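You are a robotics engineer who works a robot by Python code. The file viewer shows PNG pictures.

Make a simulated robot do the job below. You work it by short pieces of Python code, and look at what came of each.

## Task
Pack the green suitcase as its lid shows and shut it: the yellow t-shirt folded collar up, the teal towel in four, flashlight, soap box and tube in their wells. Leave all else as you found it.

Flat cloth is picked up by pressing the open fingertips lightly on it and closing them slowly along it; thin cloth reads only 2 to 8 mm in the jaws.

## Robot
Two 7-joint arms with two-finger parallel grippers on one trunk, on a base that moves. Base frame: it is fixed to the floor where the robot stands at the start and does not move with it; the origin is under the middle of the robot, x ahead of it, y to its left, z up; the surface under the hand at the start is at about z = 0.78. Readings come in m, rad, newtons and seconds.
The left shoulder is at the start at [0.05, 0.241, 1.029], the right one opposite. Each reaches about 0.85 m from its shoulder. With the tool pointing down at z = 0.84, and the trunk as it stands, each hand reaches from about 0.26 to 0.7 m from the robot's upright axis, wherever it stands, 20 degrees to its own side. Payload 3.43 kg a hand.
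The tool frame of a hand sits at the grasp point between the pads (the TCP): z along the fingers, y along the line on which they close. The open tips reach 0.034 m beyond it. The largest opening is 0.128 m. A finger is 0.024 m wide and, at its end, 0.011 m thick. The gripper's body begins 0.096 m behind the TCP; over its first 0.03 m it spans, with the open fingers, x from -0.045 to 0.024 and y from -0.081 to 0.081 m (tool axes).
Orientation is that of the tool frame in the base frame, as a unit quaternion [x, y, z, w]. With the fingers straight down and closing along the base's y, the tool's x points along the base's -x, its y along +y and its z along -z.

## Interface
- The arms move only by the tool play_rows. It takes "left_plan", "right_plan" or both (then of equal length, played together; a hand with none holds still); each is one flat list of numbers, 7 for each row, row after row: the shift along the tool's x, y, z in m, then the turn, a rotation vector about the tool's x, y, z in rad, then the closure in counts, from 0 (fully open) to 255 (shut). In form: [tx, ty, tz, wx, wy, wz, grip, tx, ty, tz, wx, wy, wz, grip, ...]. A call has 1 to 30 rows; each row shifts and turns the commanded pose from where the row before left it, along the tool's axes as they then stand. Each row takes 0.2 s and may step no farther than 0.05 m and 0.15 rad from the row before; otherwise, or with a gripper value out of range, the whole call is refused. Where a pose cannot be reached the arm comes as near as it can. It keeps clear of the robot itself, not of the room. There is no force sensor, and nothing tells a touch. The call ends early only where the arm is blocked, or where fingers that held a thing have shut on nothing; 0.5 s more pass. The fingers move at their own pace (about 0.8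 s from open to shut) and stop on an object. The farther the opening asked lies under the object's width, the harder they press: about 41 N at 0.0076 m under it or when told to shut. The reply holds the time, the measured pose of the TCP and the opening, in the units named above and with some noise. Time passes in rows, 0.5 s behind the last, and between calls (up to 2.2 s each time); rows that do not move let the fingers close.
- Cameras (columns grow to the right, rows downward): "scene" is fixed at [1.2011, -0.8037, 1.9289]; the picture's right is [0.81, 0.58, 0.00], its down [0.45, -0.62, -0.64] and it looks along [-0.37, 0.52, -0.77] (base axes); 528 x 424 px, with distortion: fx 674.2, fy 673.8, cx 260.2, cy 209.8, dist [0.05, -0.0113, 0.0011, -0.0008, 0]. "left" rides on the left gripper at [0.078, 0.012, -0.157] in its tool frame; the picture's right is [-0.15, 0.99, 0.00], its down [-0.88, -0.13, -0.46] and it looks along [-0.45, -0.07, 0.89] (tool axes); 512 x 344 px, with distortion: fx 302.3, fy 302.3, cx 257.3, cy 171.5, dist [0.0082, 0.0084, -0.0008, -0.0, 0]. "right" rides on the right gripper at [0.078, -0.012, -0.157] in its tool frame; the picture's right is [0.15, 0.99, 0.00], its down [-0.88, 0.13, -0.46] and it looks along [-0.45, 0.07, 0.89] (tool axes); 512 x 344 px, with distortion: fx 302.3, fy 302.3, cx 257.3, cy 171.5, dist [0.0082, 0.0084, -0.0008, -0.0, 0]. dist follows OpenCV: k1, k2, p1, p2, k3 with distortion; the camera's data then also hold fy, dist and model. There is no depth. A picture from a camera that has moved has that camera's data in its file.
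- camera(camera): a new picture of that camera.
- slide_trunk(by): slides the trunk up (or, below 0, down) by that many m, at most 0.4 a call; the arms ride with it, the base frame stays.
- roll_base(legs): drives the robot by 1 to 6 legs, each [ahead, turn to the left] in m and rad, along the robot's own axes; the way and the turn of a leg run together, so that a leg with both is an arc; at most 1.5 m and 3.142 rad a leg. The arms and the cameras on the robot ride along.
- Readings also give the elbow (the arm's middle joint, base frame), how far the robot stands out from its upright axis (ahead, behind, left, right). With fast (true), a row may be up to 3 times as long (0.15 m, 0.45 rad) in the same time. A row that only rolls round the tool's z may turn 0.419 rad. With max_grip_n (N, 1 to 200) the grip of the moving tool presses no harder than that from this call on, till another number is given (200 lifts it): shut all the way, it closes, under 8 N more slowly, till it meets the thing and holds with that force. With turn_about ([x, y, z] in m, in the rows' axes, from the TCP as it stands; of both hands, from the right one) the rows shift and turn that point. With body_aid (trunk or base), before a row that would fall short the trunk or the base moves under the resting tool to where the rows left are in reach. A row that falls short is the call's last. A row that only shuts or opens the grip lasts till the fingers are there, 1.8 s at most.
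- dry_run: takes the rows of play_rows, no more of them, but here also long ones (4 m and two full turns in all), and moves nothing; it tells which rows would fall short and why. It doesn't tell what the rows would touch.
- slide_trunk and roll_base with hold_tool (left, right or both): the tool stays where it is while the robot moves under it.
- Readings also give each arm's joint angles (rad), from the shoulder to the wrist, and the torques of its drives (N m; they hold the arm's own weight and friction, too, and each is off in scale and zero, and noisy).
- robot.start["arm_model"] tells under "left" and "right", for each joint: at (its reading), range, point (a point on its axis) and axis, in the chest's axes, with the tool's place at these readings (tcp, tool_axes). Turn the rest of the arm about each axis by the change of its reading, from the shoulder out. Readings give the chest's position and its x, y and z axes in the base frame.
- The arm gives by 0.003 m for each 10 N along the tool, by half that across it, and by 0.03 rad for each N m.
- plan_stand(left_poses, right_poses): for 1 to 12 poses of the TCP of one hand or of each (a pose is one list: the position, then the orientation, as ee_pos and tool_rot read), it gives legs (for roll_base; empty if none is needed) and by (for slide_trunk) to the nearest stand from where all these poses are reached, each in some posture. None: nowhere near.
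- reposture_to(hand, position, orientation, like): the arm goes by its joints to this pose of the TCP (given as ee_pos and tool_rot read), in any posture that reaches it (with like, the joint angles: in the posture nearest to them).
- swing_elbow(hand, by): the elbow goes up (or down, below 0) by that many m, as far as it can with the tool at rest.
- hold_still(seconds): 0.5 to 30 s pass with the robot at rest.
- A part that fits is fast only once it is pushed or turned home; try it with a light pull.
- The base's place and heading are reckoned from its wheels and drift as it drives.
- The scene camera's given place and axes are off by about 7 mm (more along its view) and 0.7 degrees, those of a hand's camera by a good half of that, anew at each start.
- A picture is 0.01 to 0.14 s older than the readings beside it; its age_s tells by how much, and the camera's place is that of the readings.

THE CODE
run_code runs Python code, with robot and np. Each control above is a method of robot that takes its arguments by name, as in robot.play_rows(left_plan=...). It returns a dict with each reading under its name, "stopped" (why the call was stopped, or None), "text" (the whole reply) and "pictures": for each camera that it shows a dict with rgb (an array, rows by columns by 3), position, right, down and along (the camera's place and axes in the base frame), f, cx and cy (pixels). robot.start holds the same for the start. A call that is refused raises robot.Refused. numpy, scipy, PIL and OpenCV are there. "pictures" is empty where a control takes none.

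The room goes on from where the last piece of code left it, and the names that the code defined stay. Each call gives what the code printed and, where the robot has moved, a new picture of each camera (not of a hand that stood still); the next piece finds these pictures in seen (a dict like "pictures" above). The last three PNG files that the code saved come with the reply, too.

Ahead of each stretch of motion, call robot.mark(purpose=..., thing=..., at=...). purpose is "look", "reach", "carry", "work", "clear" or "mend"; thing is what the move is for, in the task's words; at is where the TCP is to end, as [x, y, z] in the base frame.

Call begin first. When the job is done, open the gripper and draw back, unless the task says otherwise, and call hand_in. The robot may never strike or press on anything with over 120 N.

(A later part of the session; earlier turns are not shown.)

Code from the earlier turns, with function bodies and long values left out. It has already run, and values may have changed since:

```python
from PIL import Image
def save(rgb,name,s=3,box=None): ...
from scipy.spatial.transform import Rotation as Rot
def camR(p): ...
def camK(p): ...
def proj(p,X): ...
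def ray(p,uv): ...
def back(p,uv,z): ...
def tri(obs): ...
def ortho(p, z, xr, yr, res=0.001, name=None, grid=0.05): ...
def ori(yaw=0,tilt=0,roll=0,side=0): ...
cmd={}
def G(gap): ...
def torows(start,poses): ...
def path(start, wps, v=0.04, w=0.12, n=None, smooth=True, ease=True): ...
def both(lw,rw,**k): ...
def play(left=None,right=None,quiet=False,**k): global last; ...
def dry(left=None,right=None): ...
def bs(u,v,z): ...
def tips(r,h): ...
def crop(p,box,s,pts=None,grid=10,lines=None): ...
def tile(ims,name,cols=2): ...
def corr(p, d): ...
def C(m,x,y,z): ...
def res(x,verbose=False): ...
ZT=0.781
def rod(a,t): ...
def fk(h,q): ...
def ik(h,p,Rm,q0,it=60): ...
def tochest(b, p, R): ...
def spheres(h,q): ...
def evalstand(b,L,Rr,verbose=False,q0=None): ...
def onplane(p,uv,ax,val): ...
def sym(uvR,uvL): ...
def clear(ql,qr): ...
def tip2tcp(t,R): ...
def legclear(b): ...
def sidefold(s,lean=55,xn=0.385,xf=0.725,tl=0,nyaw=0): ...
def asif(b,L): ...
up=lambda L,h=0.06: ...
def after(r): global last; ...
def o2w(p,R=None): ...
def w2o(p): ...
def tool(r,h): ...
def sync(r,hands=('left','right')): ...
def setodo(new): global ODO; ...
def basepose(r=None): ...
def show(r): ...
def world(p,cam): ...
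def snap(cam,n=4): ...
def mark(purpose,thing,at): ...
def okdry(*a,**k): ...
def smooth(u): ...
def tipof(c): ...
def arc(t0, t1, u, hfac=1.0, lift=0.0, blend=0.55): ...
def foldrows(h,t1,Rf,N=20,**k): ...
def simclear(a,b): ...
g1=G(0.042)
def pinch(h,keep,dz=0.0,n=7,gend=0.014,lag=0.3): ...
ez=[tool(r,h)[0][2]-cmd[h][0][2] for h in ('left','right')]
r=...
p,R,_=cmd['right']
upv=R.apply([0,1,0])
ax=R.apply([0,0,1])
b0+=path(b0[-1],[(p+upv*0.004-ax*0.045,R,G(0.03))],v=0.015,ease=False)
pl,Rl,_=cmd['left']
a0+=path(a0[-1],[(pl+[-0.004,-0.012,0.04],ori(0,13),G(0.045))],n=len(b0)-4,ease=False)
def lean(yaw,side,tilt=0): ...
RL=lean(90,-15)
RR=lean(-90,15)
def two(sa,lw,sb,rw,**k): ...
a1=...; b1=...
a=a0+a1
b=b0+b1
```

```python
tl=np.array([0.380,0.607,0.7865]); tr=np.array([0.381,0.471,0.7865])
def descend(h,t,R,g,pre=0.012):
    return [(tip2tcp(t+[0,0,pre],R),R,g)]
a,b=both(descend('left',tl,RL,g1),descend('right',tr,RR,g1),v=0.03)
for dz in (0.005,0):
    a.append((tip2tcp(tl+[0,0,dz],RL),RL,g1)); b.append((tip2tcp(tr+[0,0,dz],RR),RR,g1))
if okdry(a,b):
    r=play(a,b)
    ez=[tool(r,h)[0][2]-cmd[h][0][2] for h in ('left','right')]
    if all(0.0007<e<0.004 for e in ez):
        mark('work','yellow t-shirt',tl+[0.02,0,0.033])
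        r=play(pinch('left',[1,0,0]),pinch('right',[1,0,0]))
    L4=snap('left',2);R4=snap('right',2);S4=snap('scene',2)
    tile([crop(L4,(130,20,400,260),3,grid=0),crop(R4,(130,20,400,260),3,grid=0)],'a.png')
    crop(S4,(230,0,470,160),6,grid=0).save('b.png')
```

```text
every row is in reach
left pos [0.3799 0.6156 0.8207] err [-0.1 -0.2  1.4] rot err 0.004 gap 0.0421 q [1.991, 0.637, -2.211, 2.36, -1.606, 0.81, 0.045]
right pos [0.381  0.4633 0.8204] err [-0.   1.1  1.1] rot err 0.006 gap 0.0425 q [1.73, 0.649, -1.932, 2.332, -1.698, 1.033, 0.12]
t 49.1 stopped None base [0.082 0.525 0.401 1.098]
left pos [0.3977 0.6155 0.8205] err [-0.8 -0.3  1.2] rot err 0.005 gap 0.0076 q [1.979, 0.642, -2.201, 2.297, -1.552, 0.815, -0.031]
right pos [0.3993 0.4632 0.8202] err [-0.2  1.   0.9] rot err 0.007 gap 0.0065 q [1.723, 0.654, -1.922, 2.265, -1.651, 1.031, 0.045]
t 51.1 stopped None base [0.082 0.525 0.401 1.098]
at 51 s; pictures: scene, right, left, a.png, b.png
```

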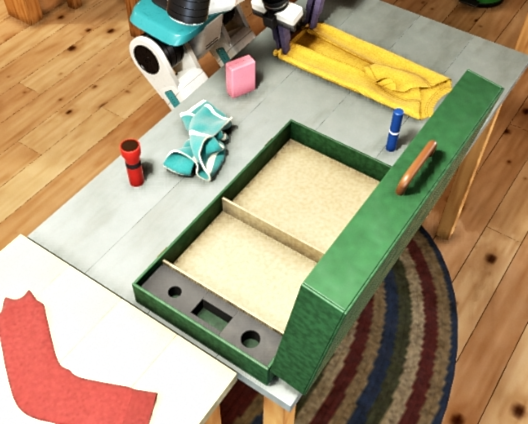

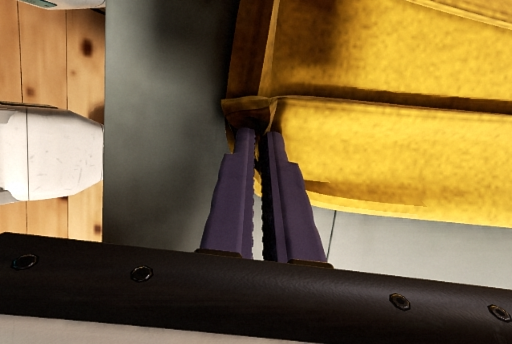

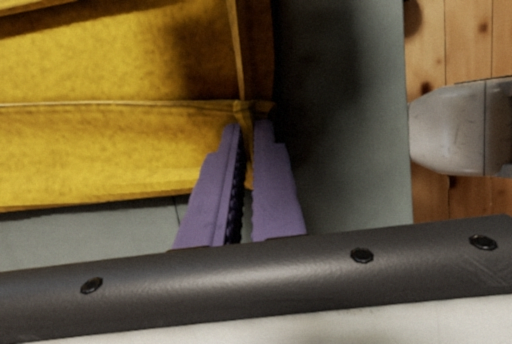

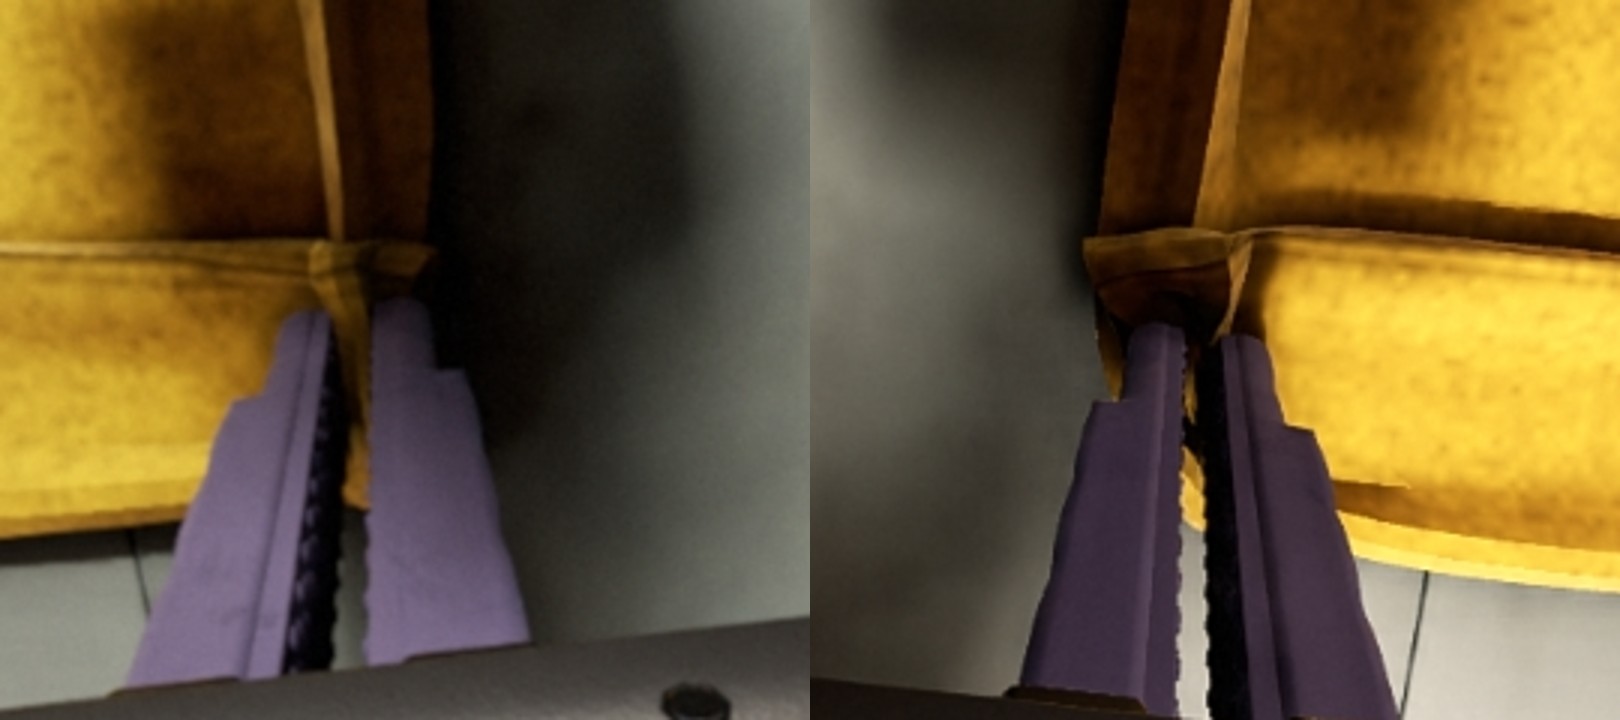

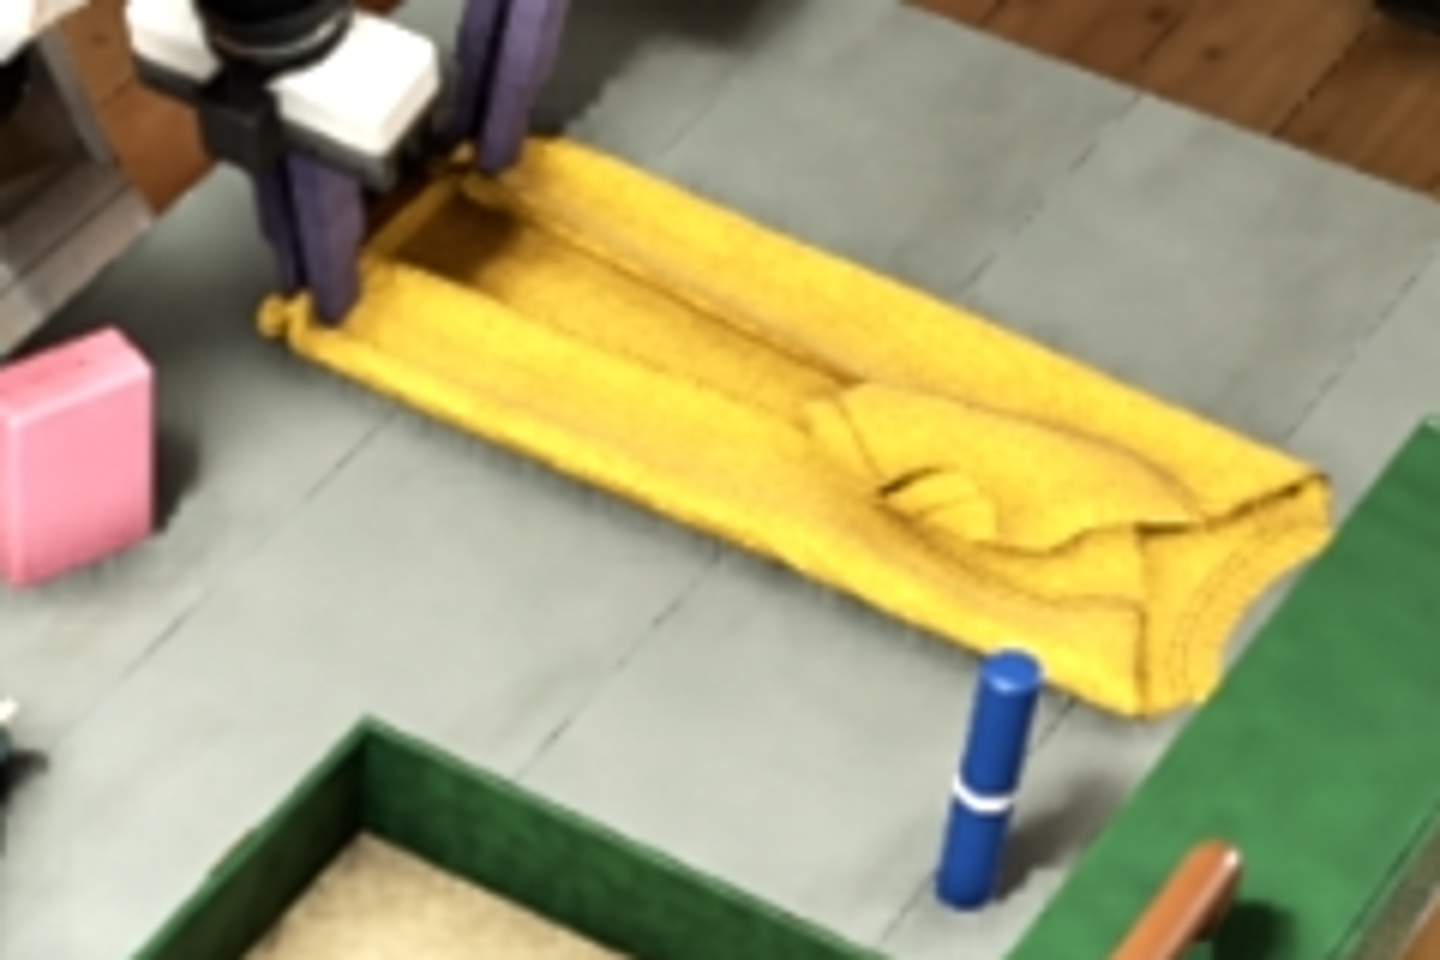

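```python
def pair(xz,ylr,tilt=0,side=15,g=255):
    Rl=lean(90,-side,tilt); Rr=lean(-90,side,tilt)
    return (tip2tcp([xz[0],ylr[0],xz[1]],Rl),Rl,g),(tip2tcp([xz[0],ylr[1],xz[1]],Rr),Rr,g)
def pairpath(wps,**k):
    return both([w[0] for w in wps],[w[1] for w in wps],**k)
yy=(0.606,0.470)
a,b=pairpath([pair((0.392,0.86),yy),pair((0.385,0.95),yy),pair((0.39,1.01),yy)],v=0.022)
simclear(a,b)
if okdry(a,b):
    mark('work','yellow t-shirt',a[-1][0]); play(a,b)
    S5=snap('scene',2); crop(S5,(230,0,470,160),6,grid=0).save('a.png'); ortho(S5,ZT+0.003,(0.25,1.0),(0.15,0.92),0.0007,'o.png')
```

```text
model: ik err 0.000, arms 0.028, chest 0.072, min elbow 1.00
every row is in reach
left pos [0.3901 0.6137 1.0435] err [ 0.1 -1.1  0.7] rot err 0.002 gap 0.0076 q [2.367, 0.74, -1.799, 2.154, -0.846, 1.285, -0.253]
right pos [0.3903 0.462  1.0424] err [ 0.3  0.8 -0.4] rot err 0.004 gap 0.0061 q [2.114, 0.686, -1.522, 2.135, -0.981, 1.407, -0.072]
t 54.0 stopped None base [0.082 0.525 0.401 1.099]
at 54 s; pictures: scene, right, left, a.png, o.png
```

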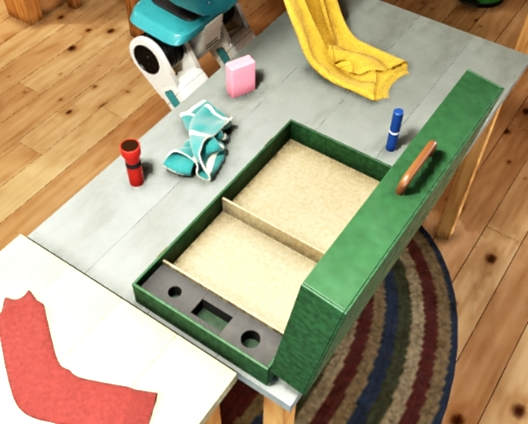

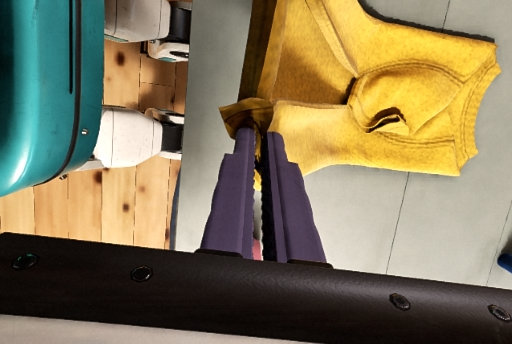

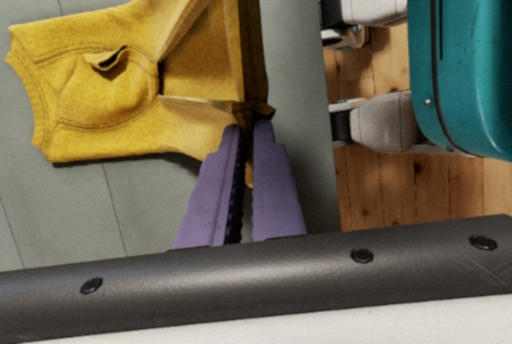

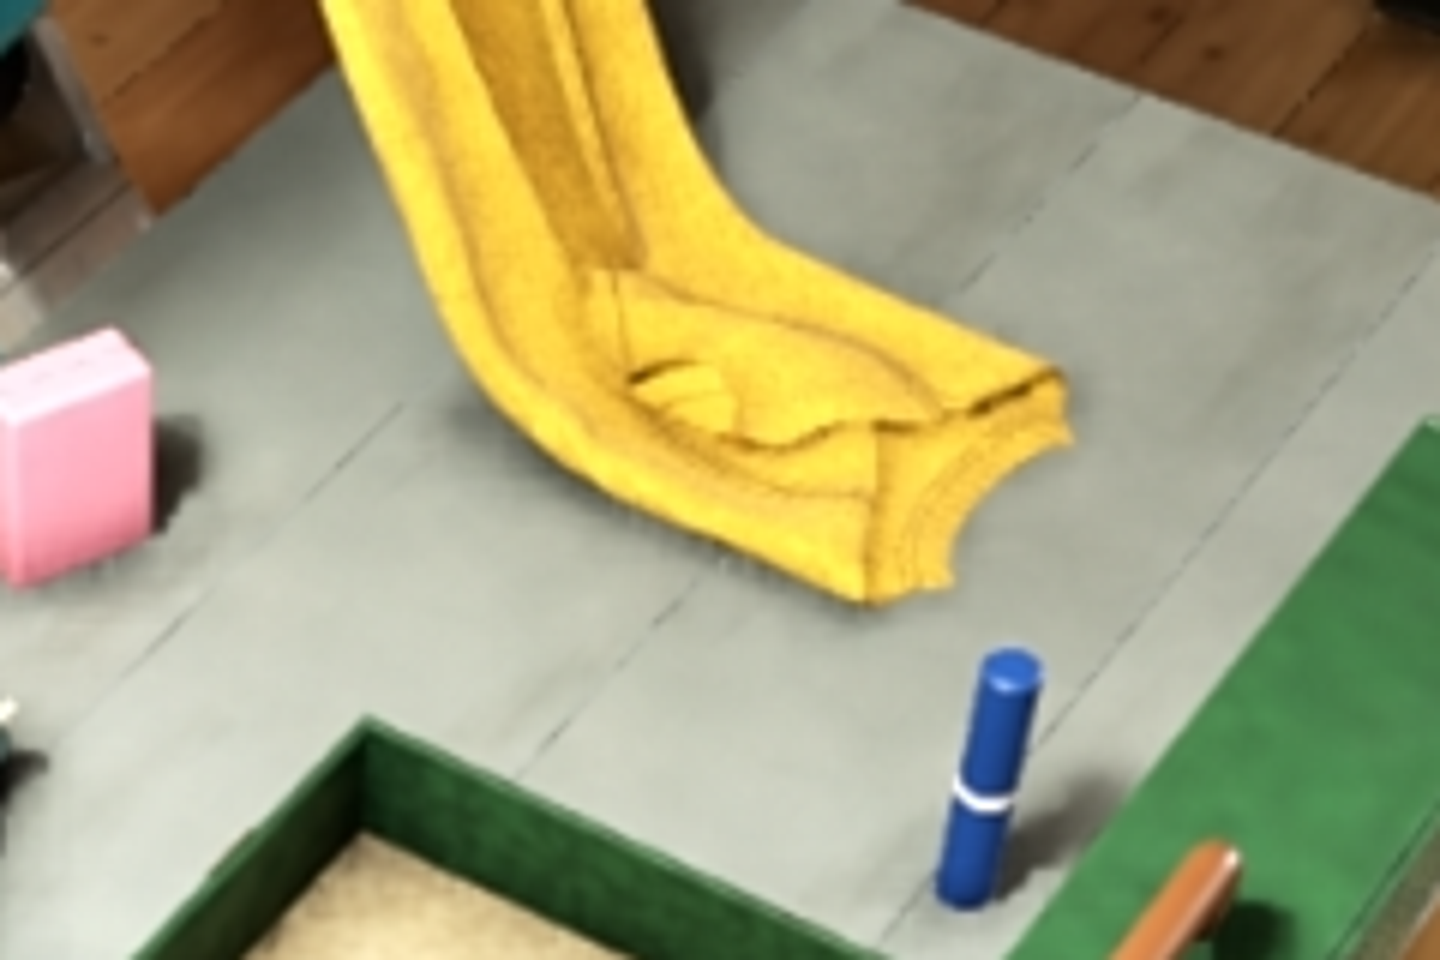

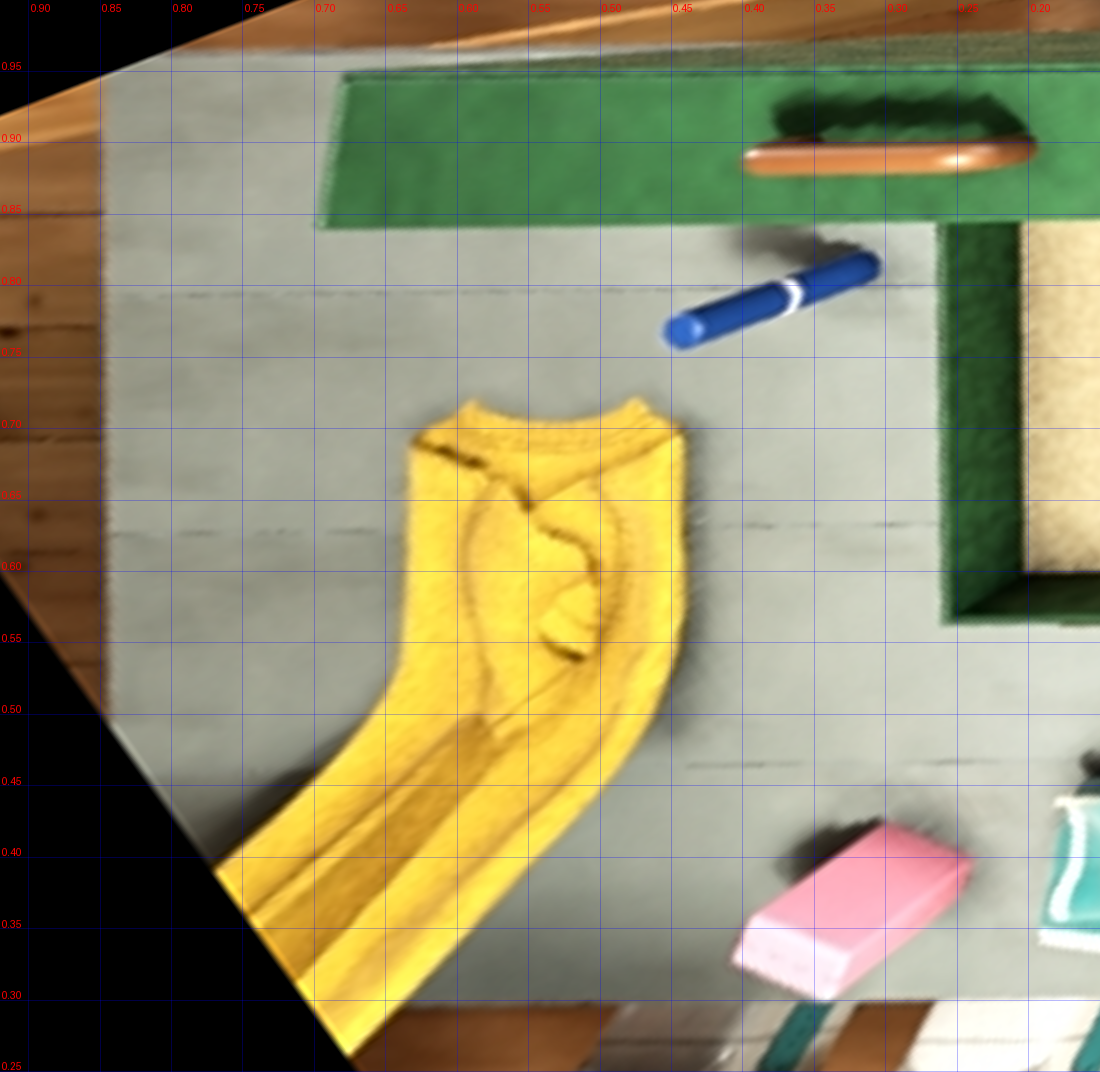

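```python
yy=(0.603,0.467)
a,b=pairpath([pair((0.465,0.985),yy,-2),pair((0.56,0.915),yy,-6),pair((0.625,0.848),yy,-9),pair((0.654,0.812),yy,-10)],v=0.02)
simclear(a,b)
if okdry(a,b):
    mark('work','yellow t-shirt',a[-1][0]); play(a,b)
    S5=snap('scene',2); crop(S5,(230,0,470,160),6,grid=0).save('a.png'); ortho(S5,ZT+0.003,(0.25,1.0),(0.15,0.92),0.0007,'o.png')
    L6=snap('left');R6=snap('right')
    ortho(R6,ZT+0.005,(0.42,0.82),(0.35,0.7),0.0005,'t1.png');ortho(L6,ZT+0.005,(0.42,0.82),(0.35,0.7),0.0005,'t2.png'); tile([Image.open('t2.png'),Image.open('t1.png')],'b.png')
```

```text
model: ik err 0.000, arms 0.028, chest 0.087, min elbow 0.80
every row is in reach
left pos [0.6586 0.6109 0.8442] err [-1.2 -0.9 -0.1] rot err 0.005 gap 0.0072 q [1.656, 0.204, -1.93, 0.815, -0.951, 1.396, -1.051]
right pos [0.6587 0.4589 0.844 ] err [-1.   0.7 -0.3] rot err 0.003 gap 0.0061 q [1.571, 0.206, -1.707, 0.817, -1.166, 1.463, -0.969]
t 58.7 stopped None base [0.082 0.525 0.401 1.1  ]
at 59 s; pictures: scene, right, left, t1.png, t2.png, b.png
```

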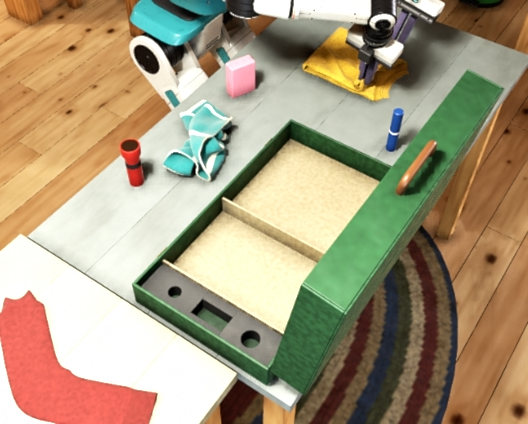

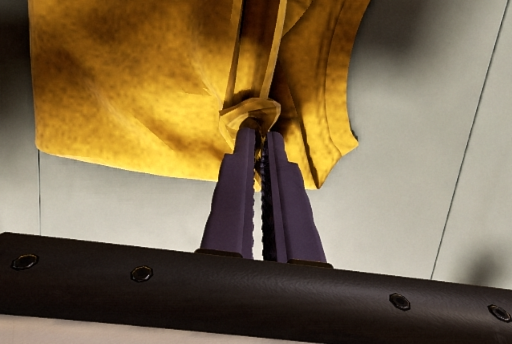

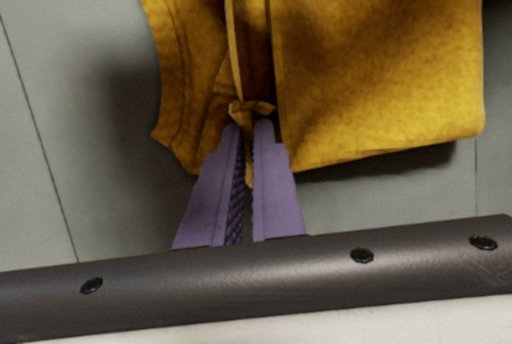

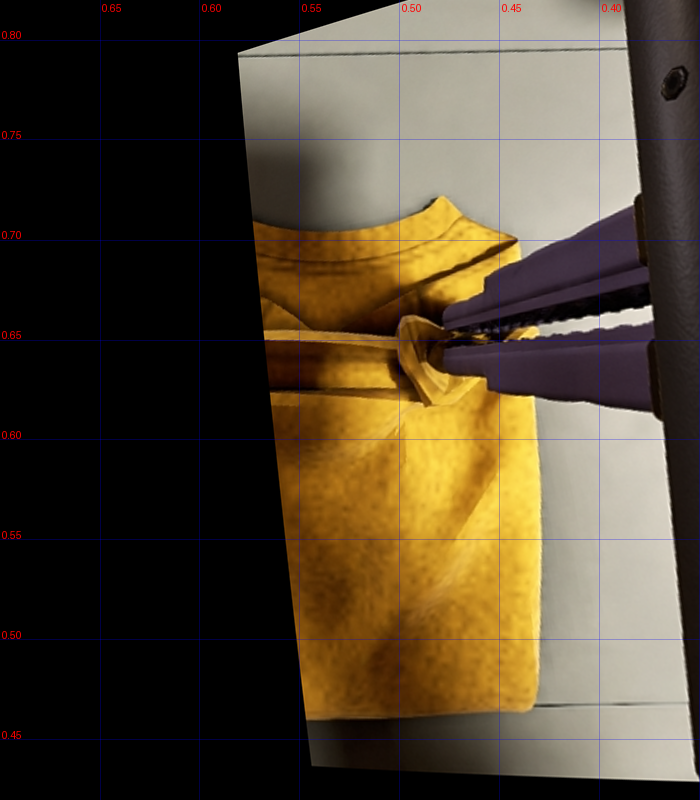

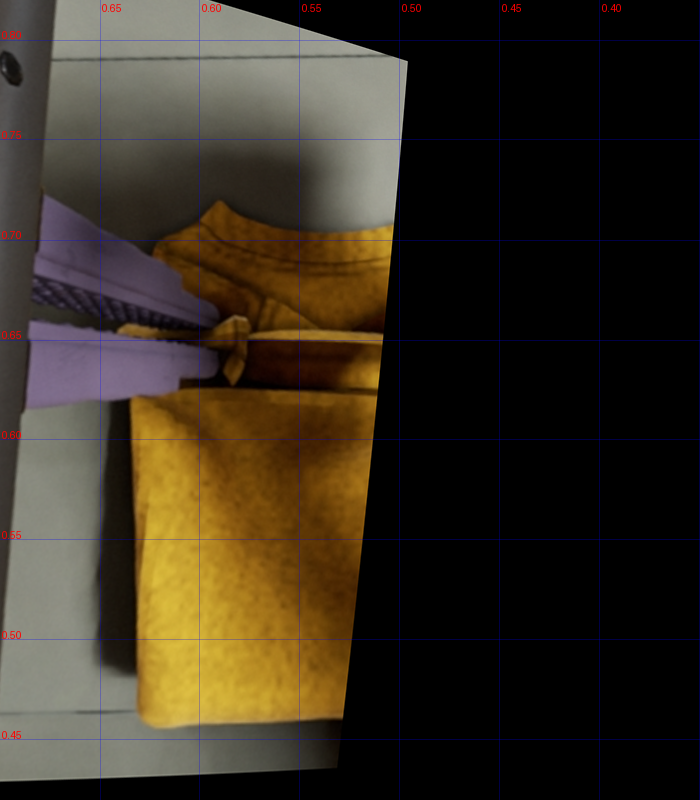

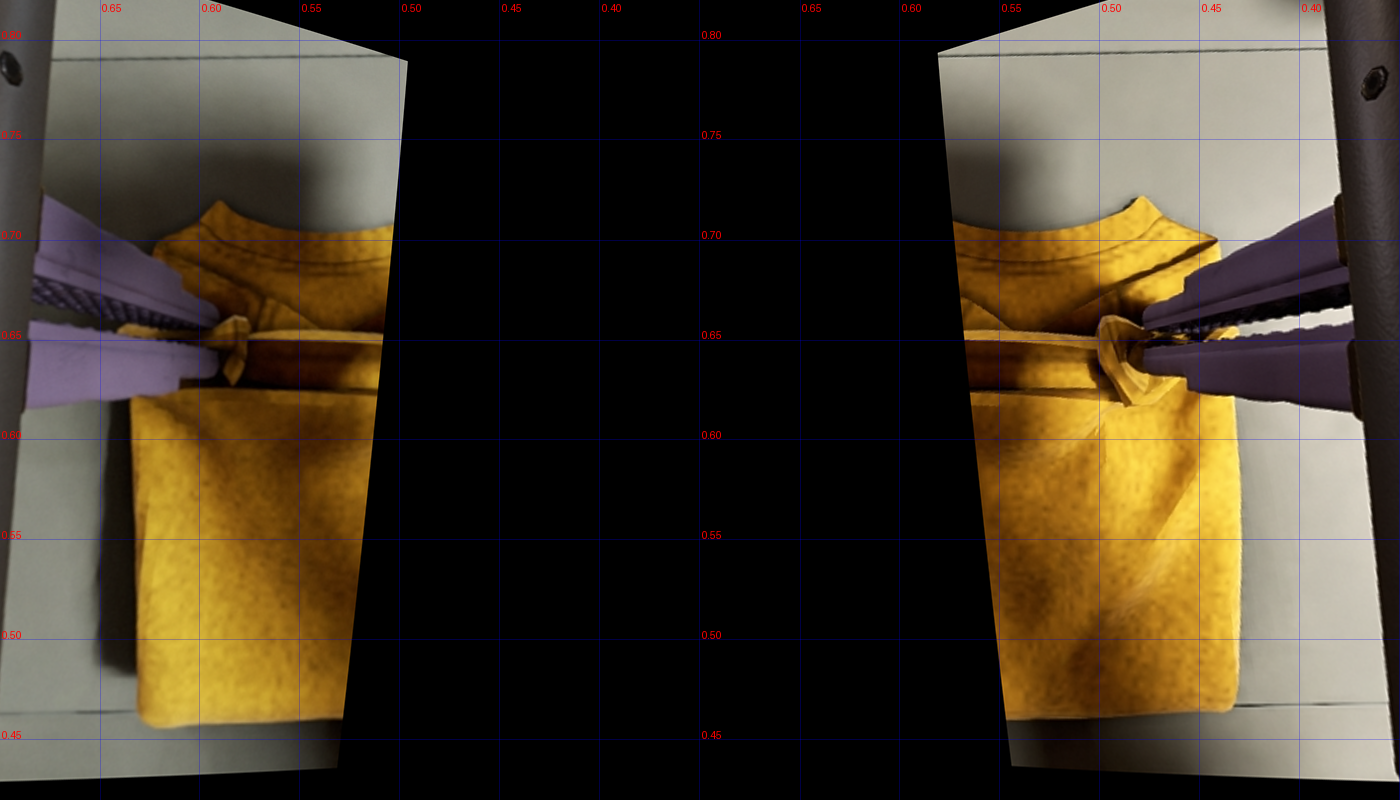

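```python
crop(S5,(280,0,440,120),9,grid=10).save('a.png')
print(tri([(S5,(304,66)),(R6,(36,148))]))
```

```text
(array([0.4851, 0.4382, 0.8016]), [[-0.7, -1.3], [6.2, 1.1]])
at 59 s; pictures: a.png
```

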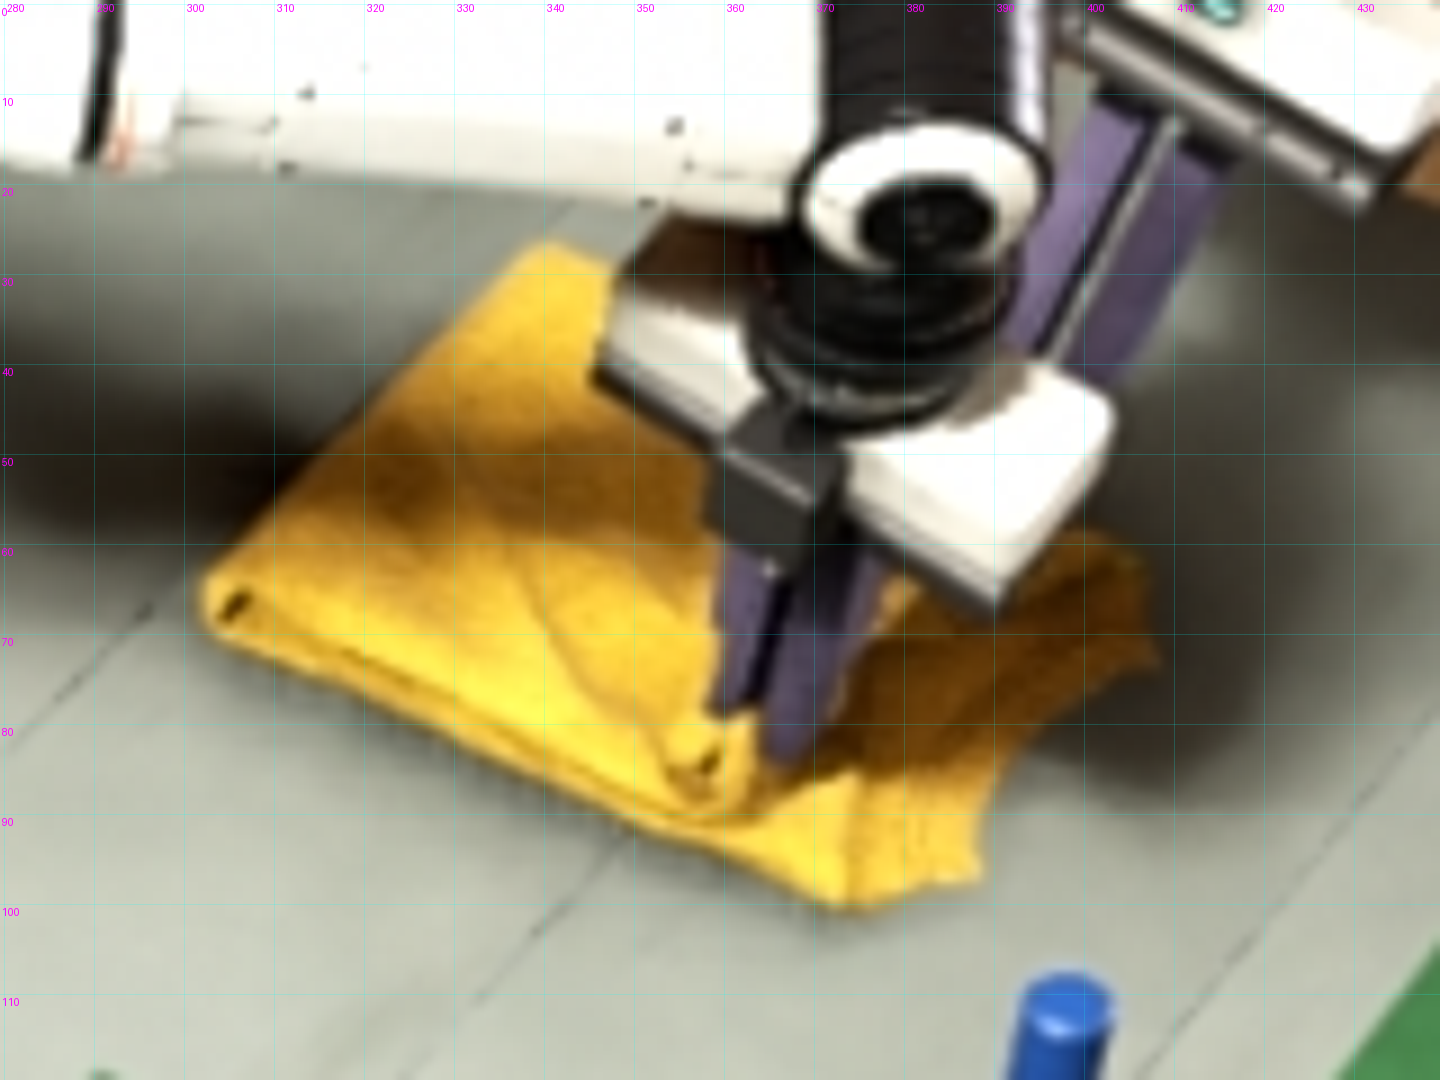

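```python
w0=[pair((0.660,0.812),yy,-9,g=G(0.018)),pair((0.668,0.812),yy,-7,g=G(0.034)),pair((0.675,0.812),yy,-5,g=G(0.036))]
a=[w[0] for w in w0]; b=[w[1] for w in w0]
w1=[pair((0.70,0.811),yy,0,g=G(0.036)),pair((0.73,0.812),yy,6,g=G(0.036))]
a1,b1=two(a[-1],[w[0] for w in w1],b[-1],[w[1] for w in w1],v=0.012,ease=False)
a+=a1;b+=b1
w2=[pair((0.735,0.85),(0.61,0.46),8,g=G(0.036)),pair((0.68,0.90),(0.63,0.44),5,g=G(0.036))]
a1,b1=two(a[-1],[w[0] for w in w2],b[-1],[w[1] for w in w2],v=0.03)
a+=a1;b+=b1
simclear(a,b)
if okdry(a,b):
    mark('clear','yellow t-shirt',a[-1][0]); play(a,b)
    L6=snap('left');R6=snap('right')
    ortho(R6,ZT+0.012,(0.42,0.82),(0.35,0.7),0.0005,'t1.jpg');ortho(L6,ZT+0.012,(0.42,0.82),(0.35,0.7),0.0005,'t2.jpg'); tile([Image.open('t2.jpg'),Image.open('t1.jpg')],'b.png')
    S5=snap('scene',3); crop(S5,(280,0,440,120),8,grid=0).save('a.png')
```

```text
model: ik err 0.000, arms 0.028, chest 0.203, min elbow 0.77
every row is in reach
left pos [0.6773 0.6383 0.9331] err [ 0.2 -0.5  0.4] rot err 0.005 gap 0.0364 q [1.894, 0.391, -1.962, 1.145, -1.031, 1.239, -0.953]
right pos [0.6771 0.4319 0.9317] err [-0.   0.7 -1. ] rot err 0.004 gap 0.036 q [1.77, 0.405, -1.726, 1.152, -1.236, 1.335, -0.853]
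t 61.8 stopped None base [0.083 0.525 0.401 1.099]
at 62 s; pictures: scene, right, left, b.png, a.png
```

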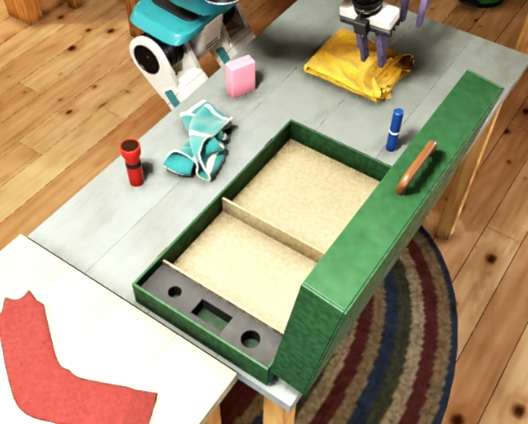

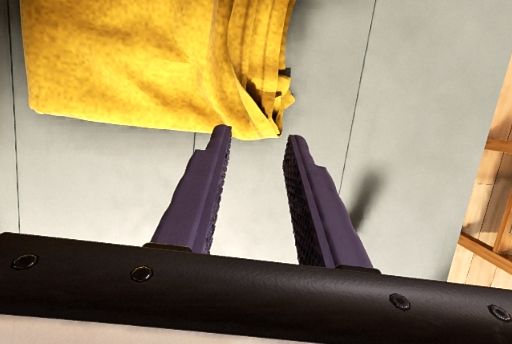

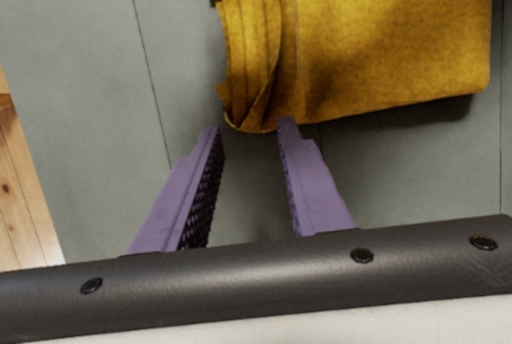

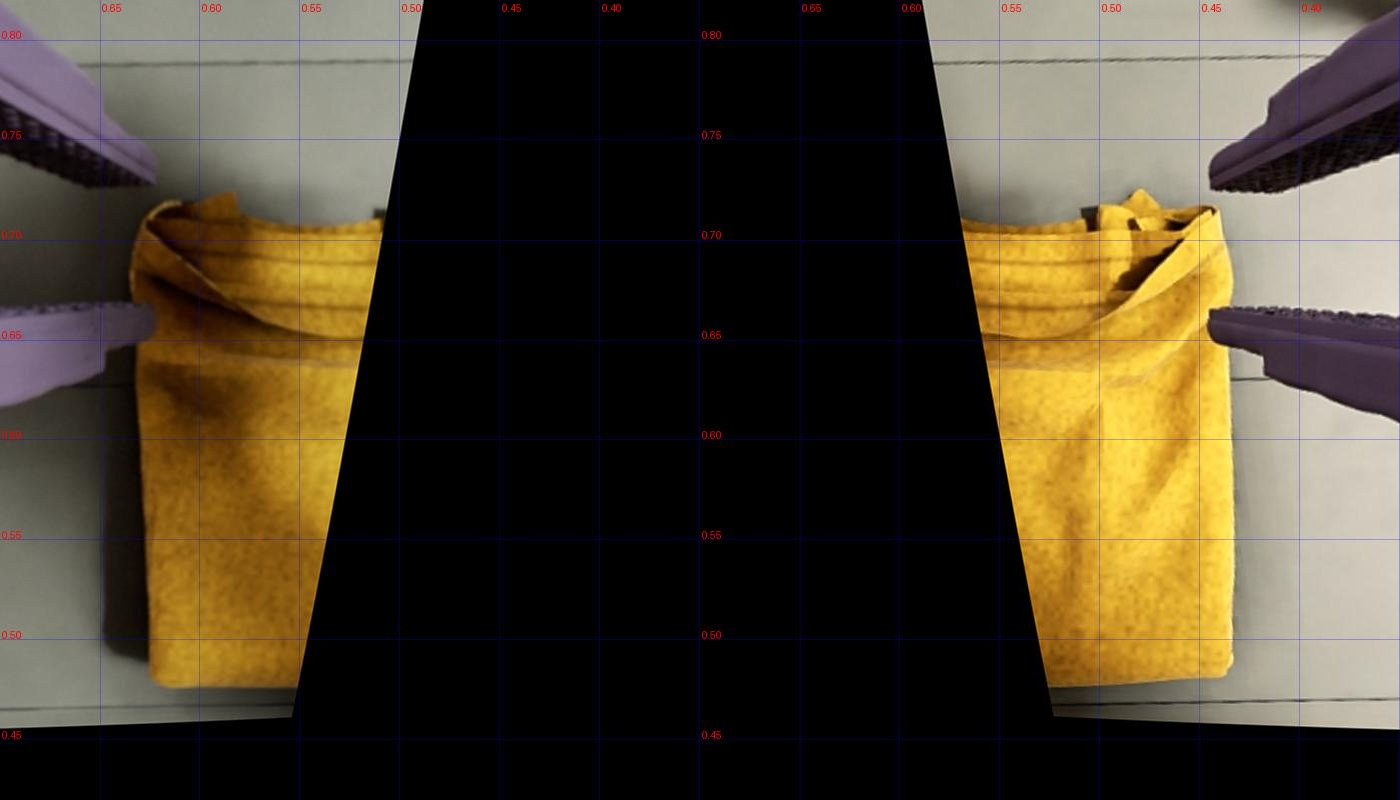

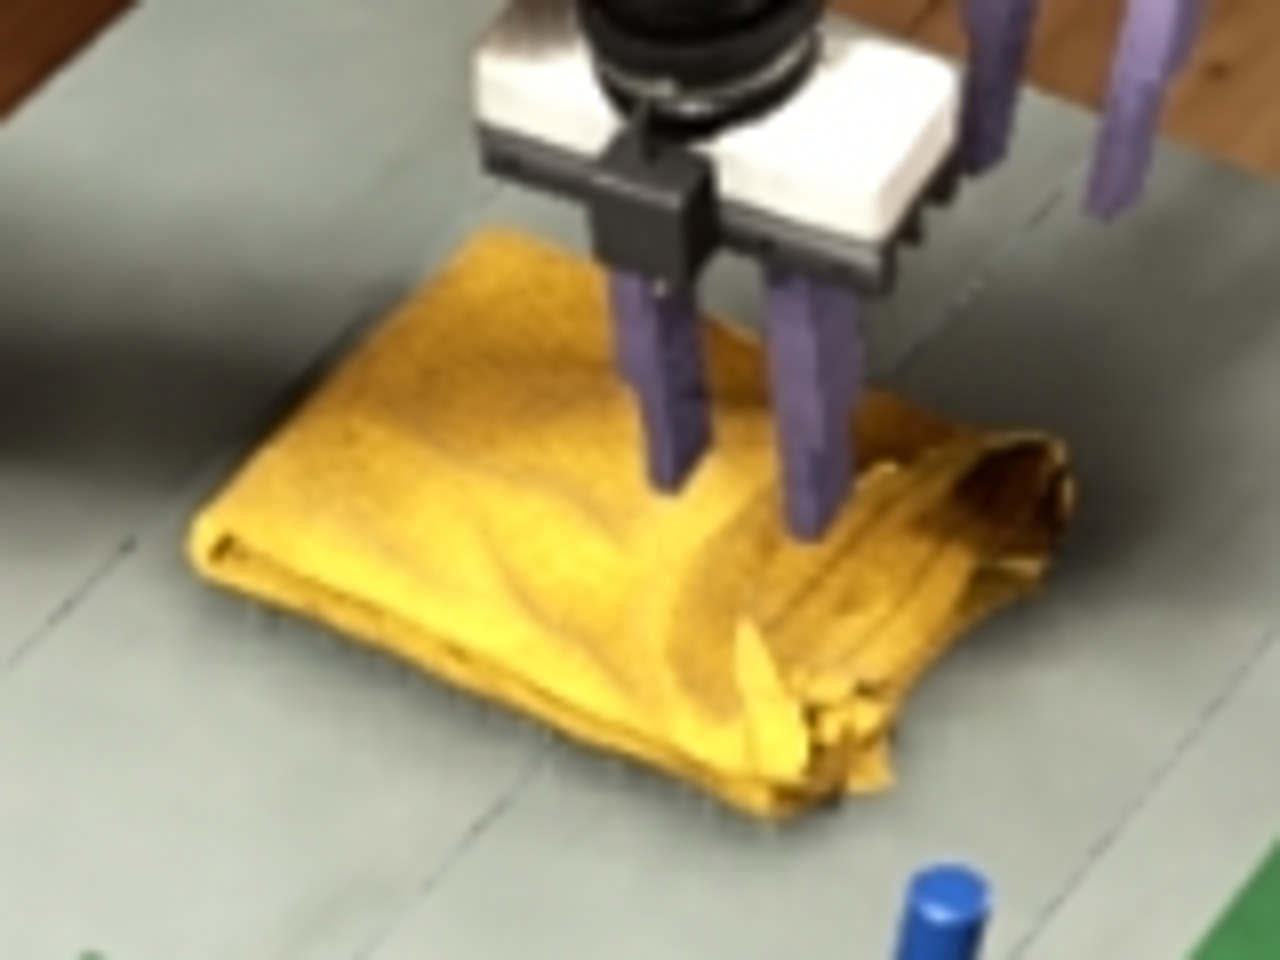

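```python
c0=np.array([0.585,0.533])
lw=[([0.62,0.56,0.90],lean(35,-5),G(0.10)),([c0[0],c0[1],0.865],ori(0),0),([c0[0],c0[1],0.836],ori(0),0)]
rw=[([0.61,0.33,0.95],RR,G(0.05)),([0.59,0.30,0.955],RR,G(0.05))]
a,b=both(lw,rw,w=0.14)
for z in (0.828,0.8235): a.append((np.array([c0[0],c0[1],z]),ori(0),0))
simclear(a,b)
if okdry(a,b):
    mark('reach','yellow t-shirt',a[-1][0]); play(a,b)
    S5=snap('scene',3); crop(S5,(280,0,440,120),8,grid=0).save('a.png')
```

```text
model: ik err 0.000, arms 0.075, chest 0.189, min elbow 1.00
every row is in reach
left pos [0.5844 0.5321 0.8248] err [-0.6 -0.9  1.3] rot err 0.003 gap 0.1274 q [1.73, 0.099, -1.944, 1.285, -1.309, 1.283, -2.032]
right pos [0.5896 0.3007 0.9543] err [-0.4  0.7 -0.7] rot err 0.002 gap 0.0511 q [1.861, 0.855, -1.731, 1.545, -1.182, 1.468, -0.888]
t 65.3 stopped None base [0.082 0.525 0.401 1.1  ]
at 65 s; pictures: scene, right, left, a.png
```

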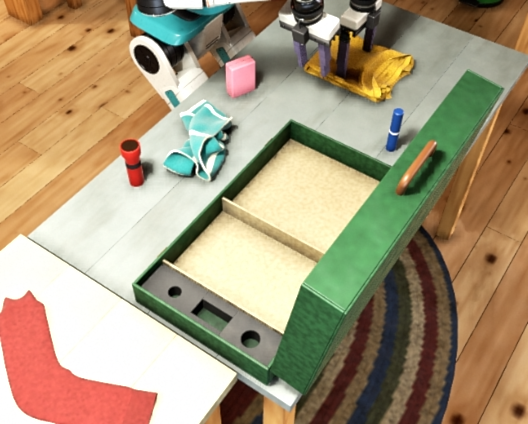

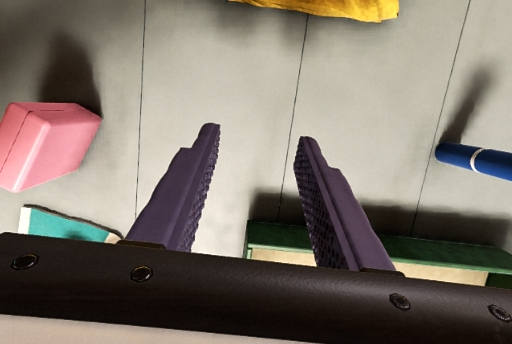

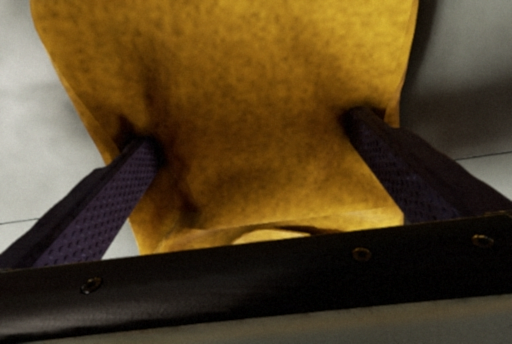

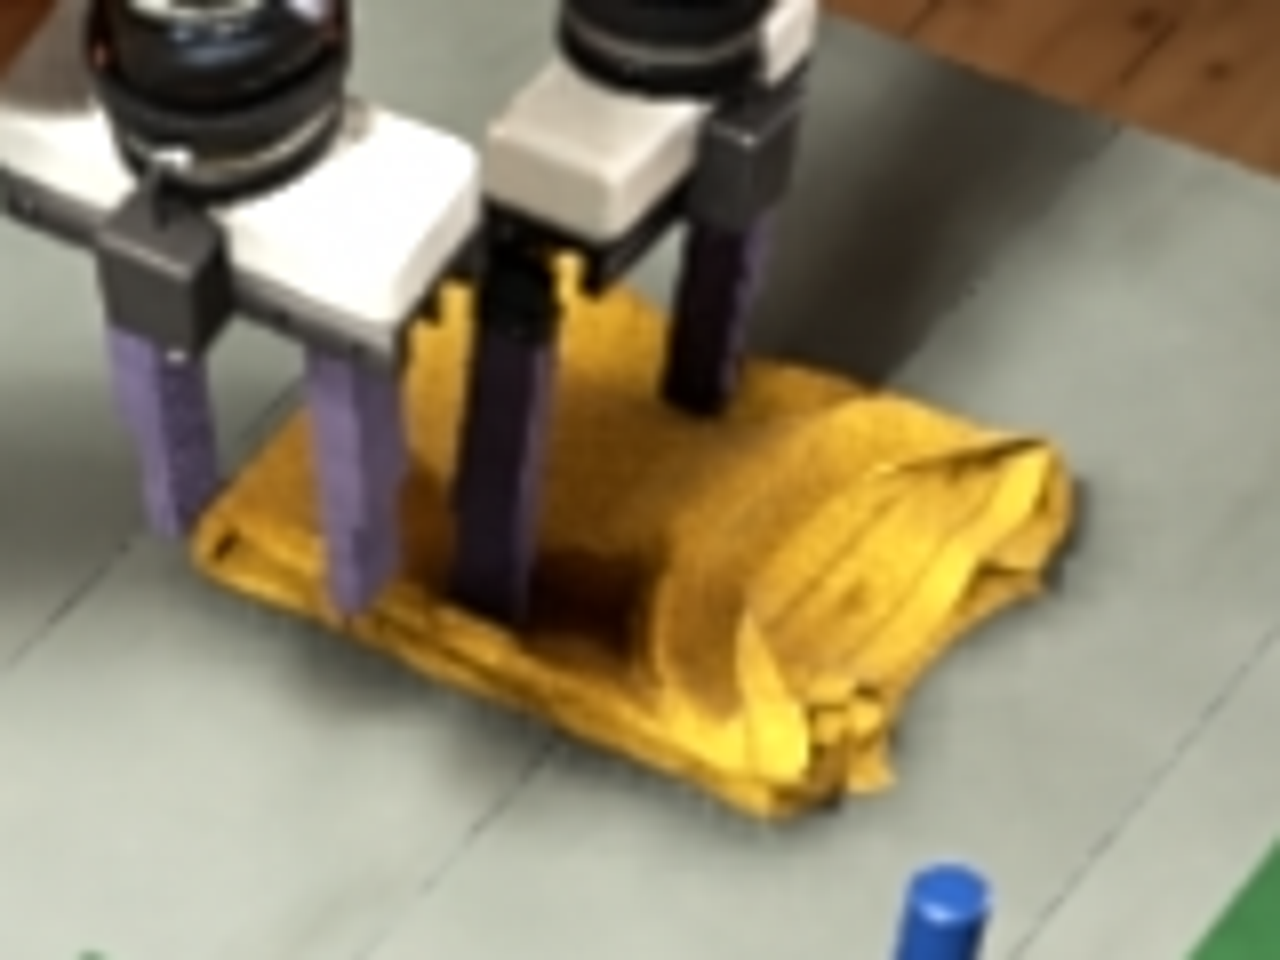

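```python
c1=np.array([0.525,0.533]); zp=0.8230
def spinpose(y): 
    c=c0+(c1-c0)*y/180; return ([c[0],c[1],zp],ori(y),0)
Lb=snap('left',2)
a=path('left',[spinpose(40)],w=0.11)
mark('work','yellow t-shirt',spinpose(180)[0]); play(a)
La=snap('left',2); tile([crop(Lb,(0,0,512,280),1.6,grid=0),crop(La,(0,0,512,280),1.6,grid=0)],'b.png')
S5=snap('scene',3); crop(S5,(280,0,440,120),8,grid=0).save('a.png')
```

```text
left pos [0.5715 0.5322 0.8243] err [-0.2 -0.8  1.3] rot err 0.008 gap 0.1274 q [1.789, 0.101, -2.011, 1.358, -1.258, 1.222, -1.304]
right pos [0.5896 0.3009 0.9542] err [-0.4  0.9 -0.8] rot err 0.002 gap 0.0511 q [1.862, 0.853, -1.731, 1.543, -1.18, 1.471, -0.888]
t 67.4 stopped None base [0.082 0.525 0.401 1.098]
at 72 s; pictures: scene, left, b.png, a.png
```

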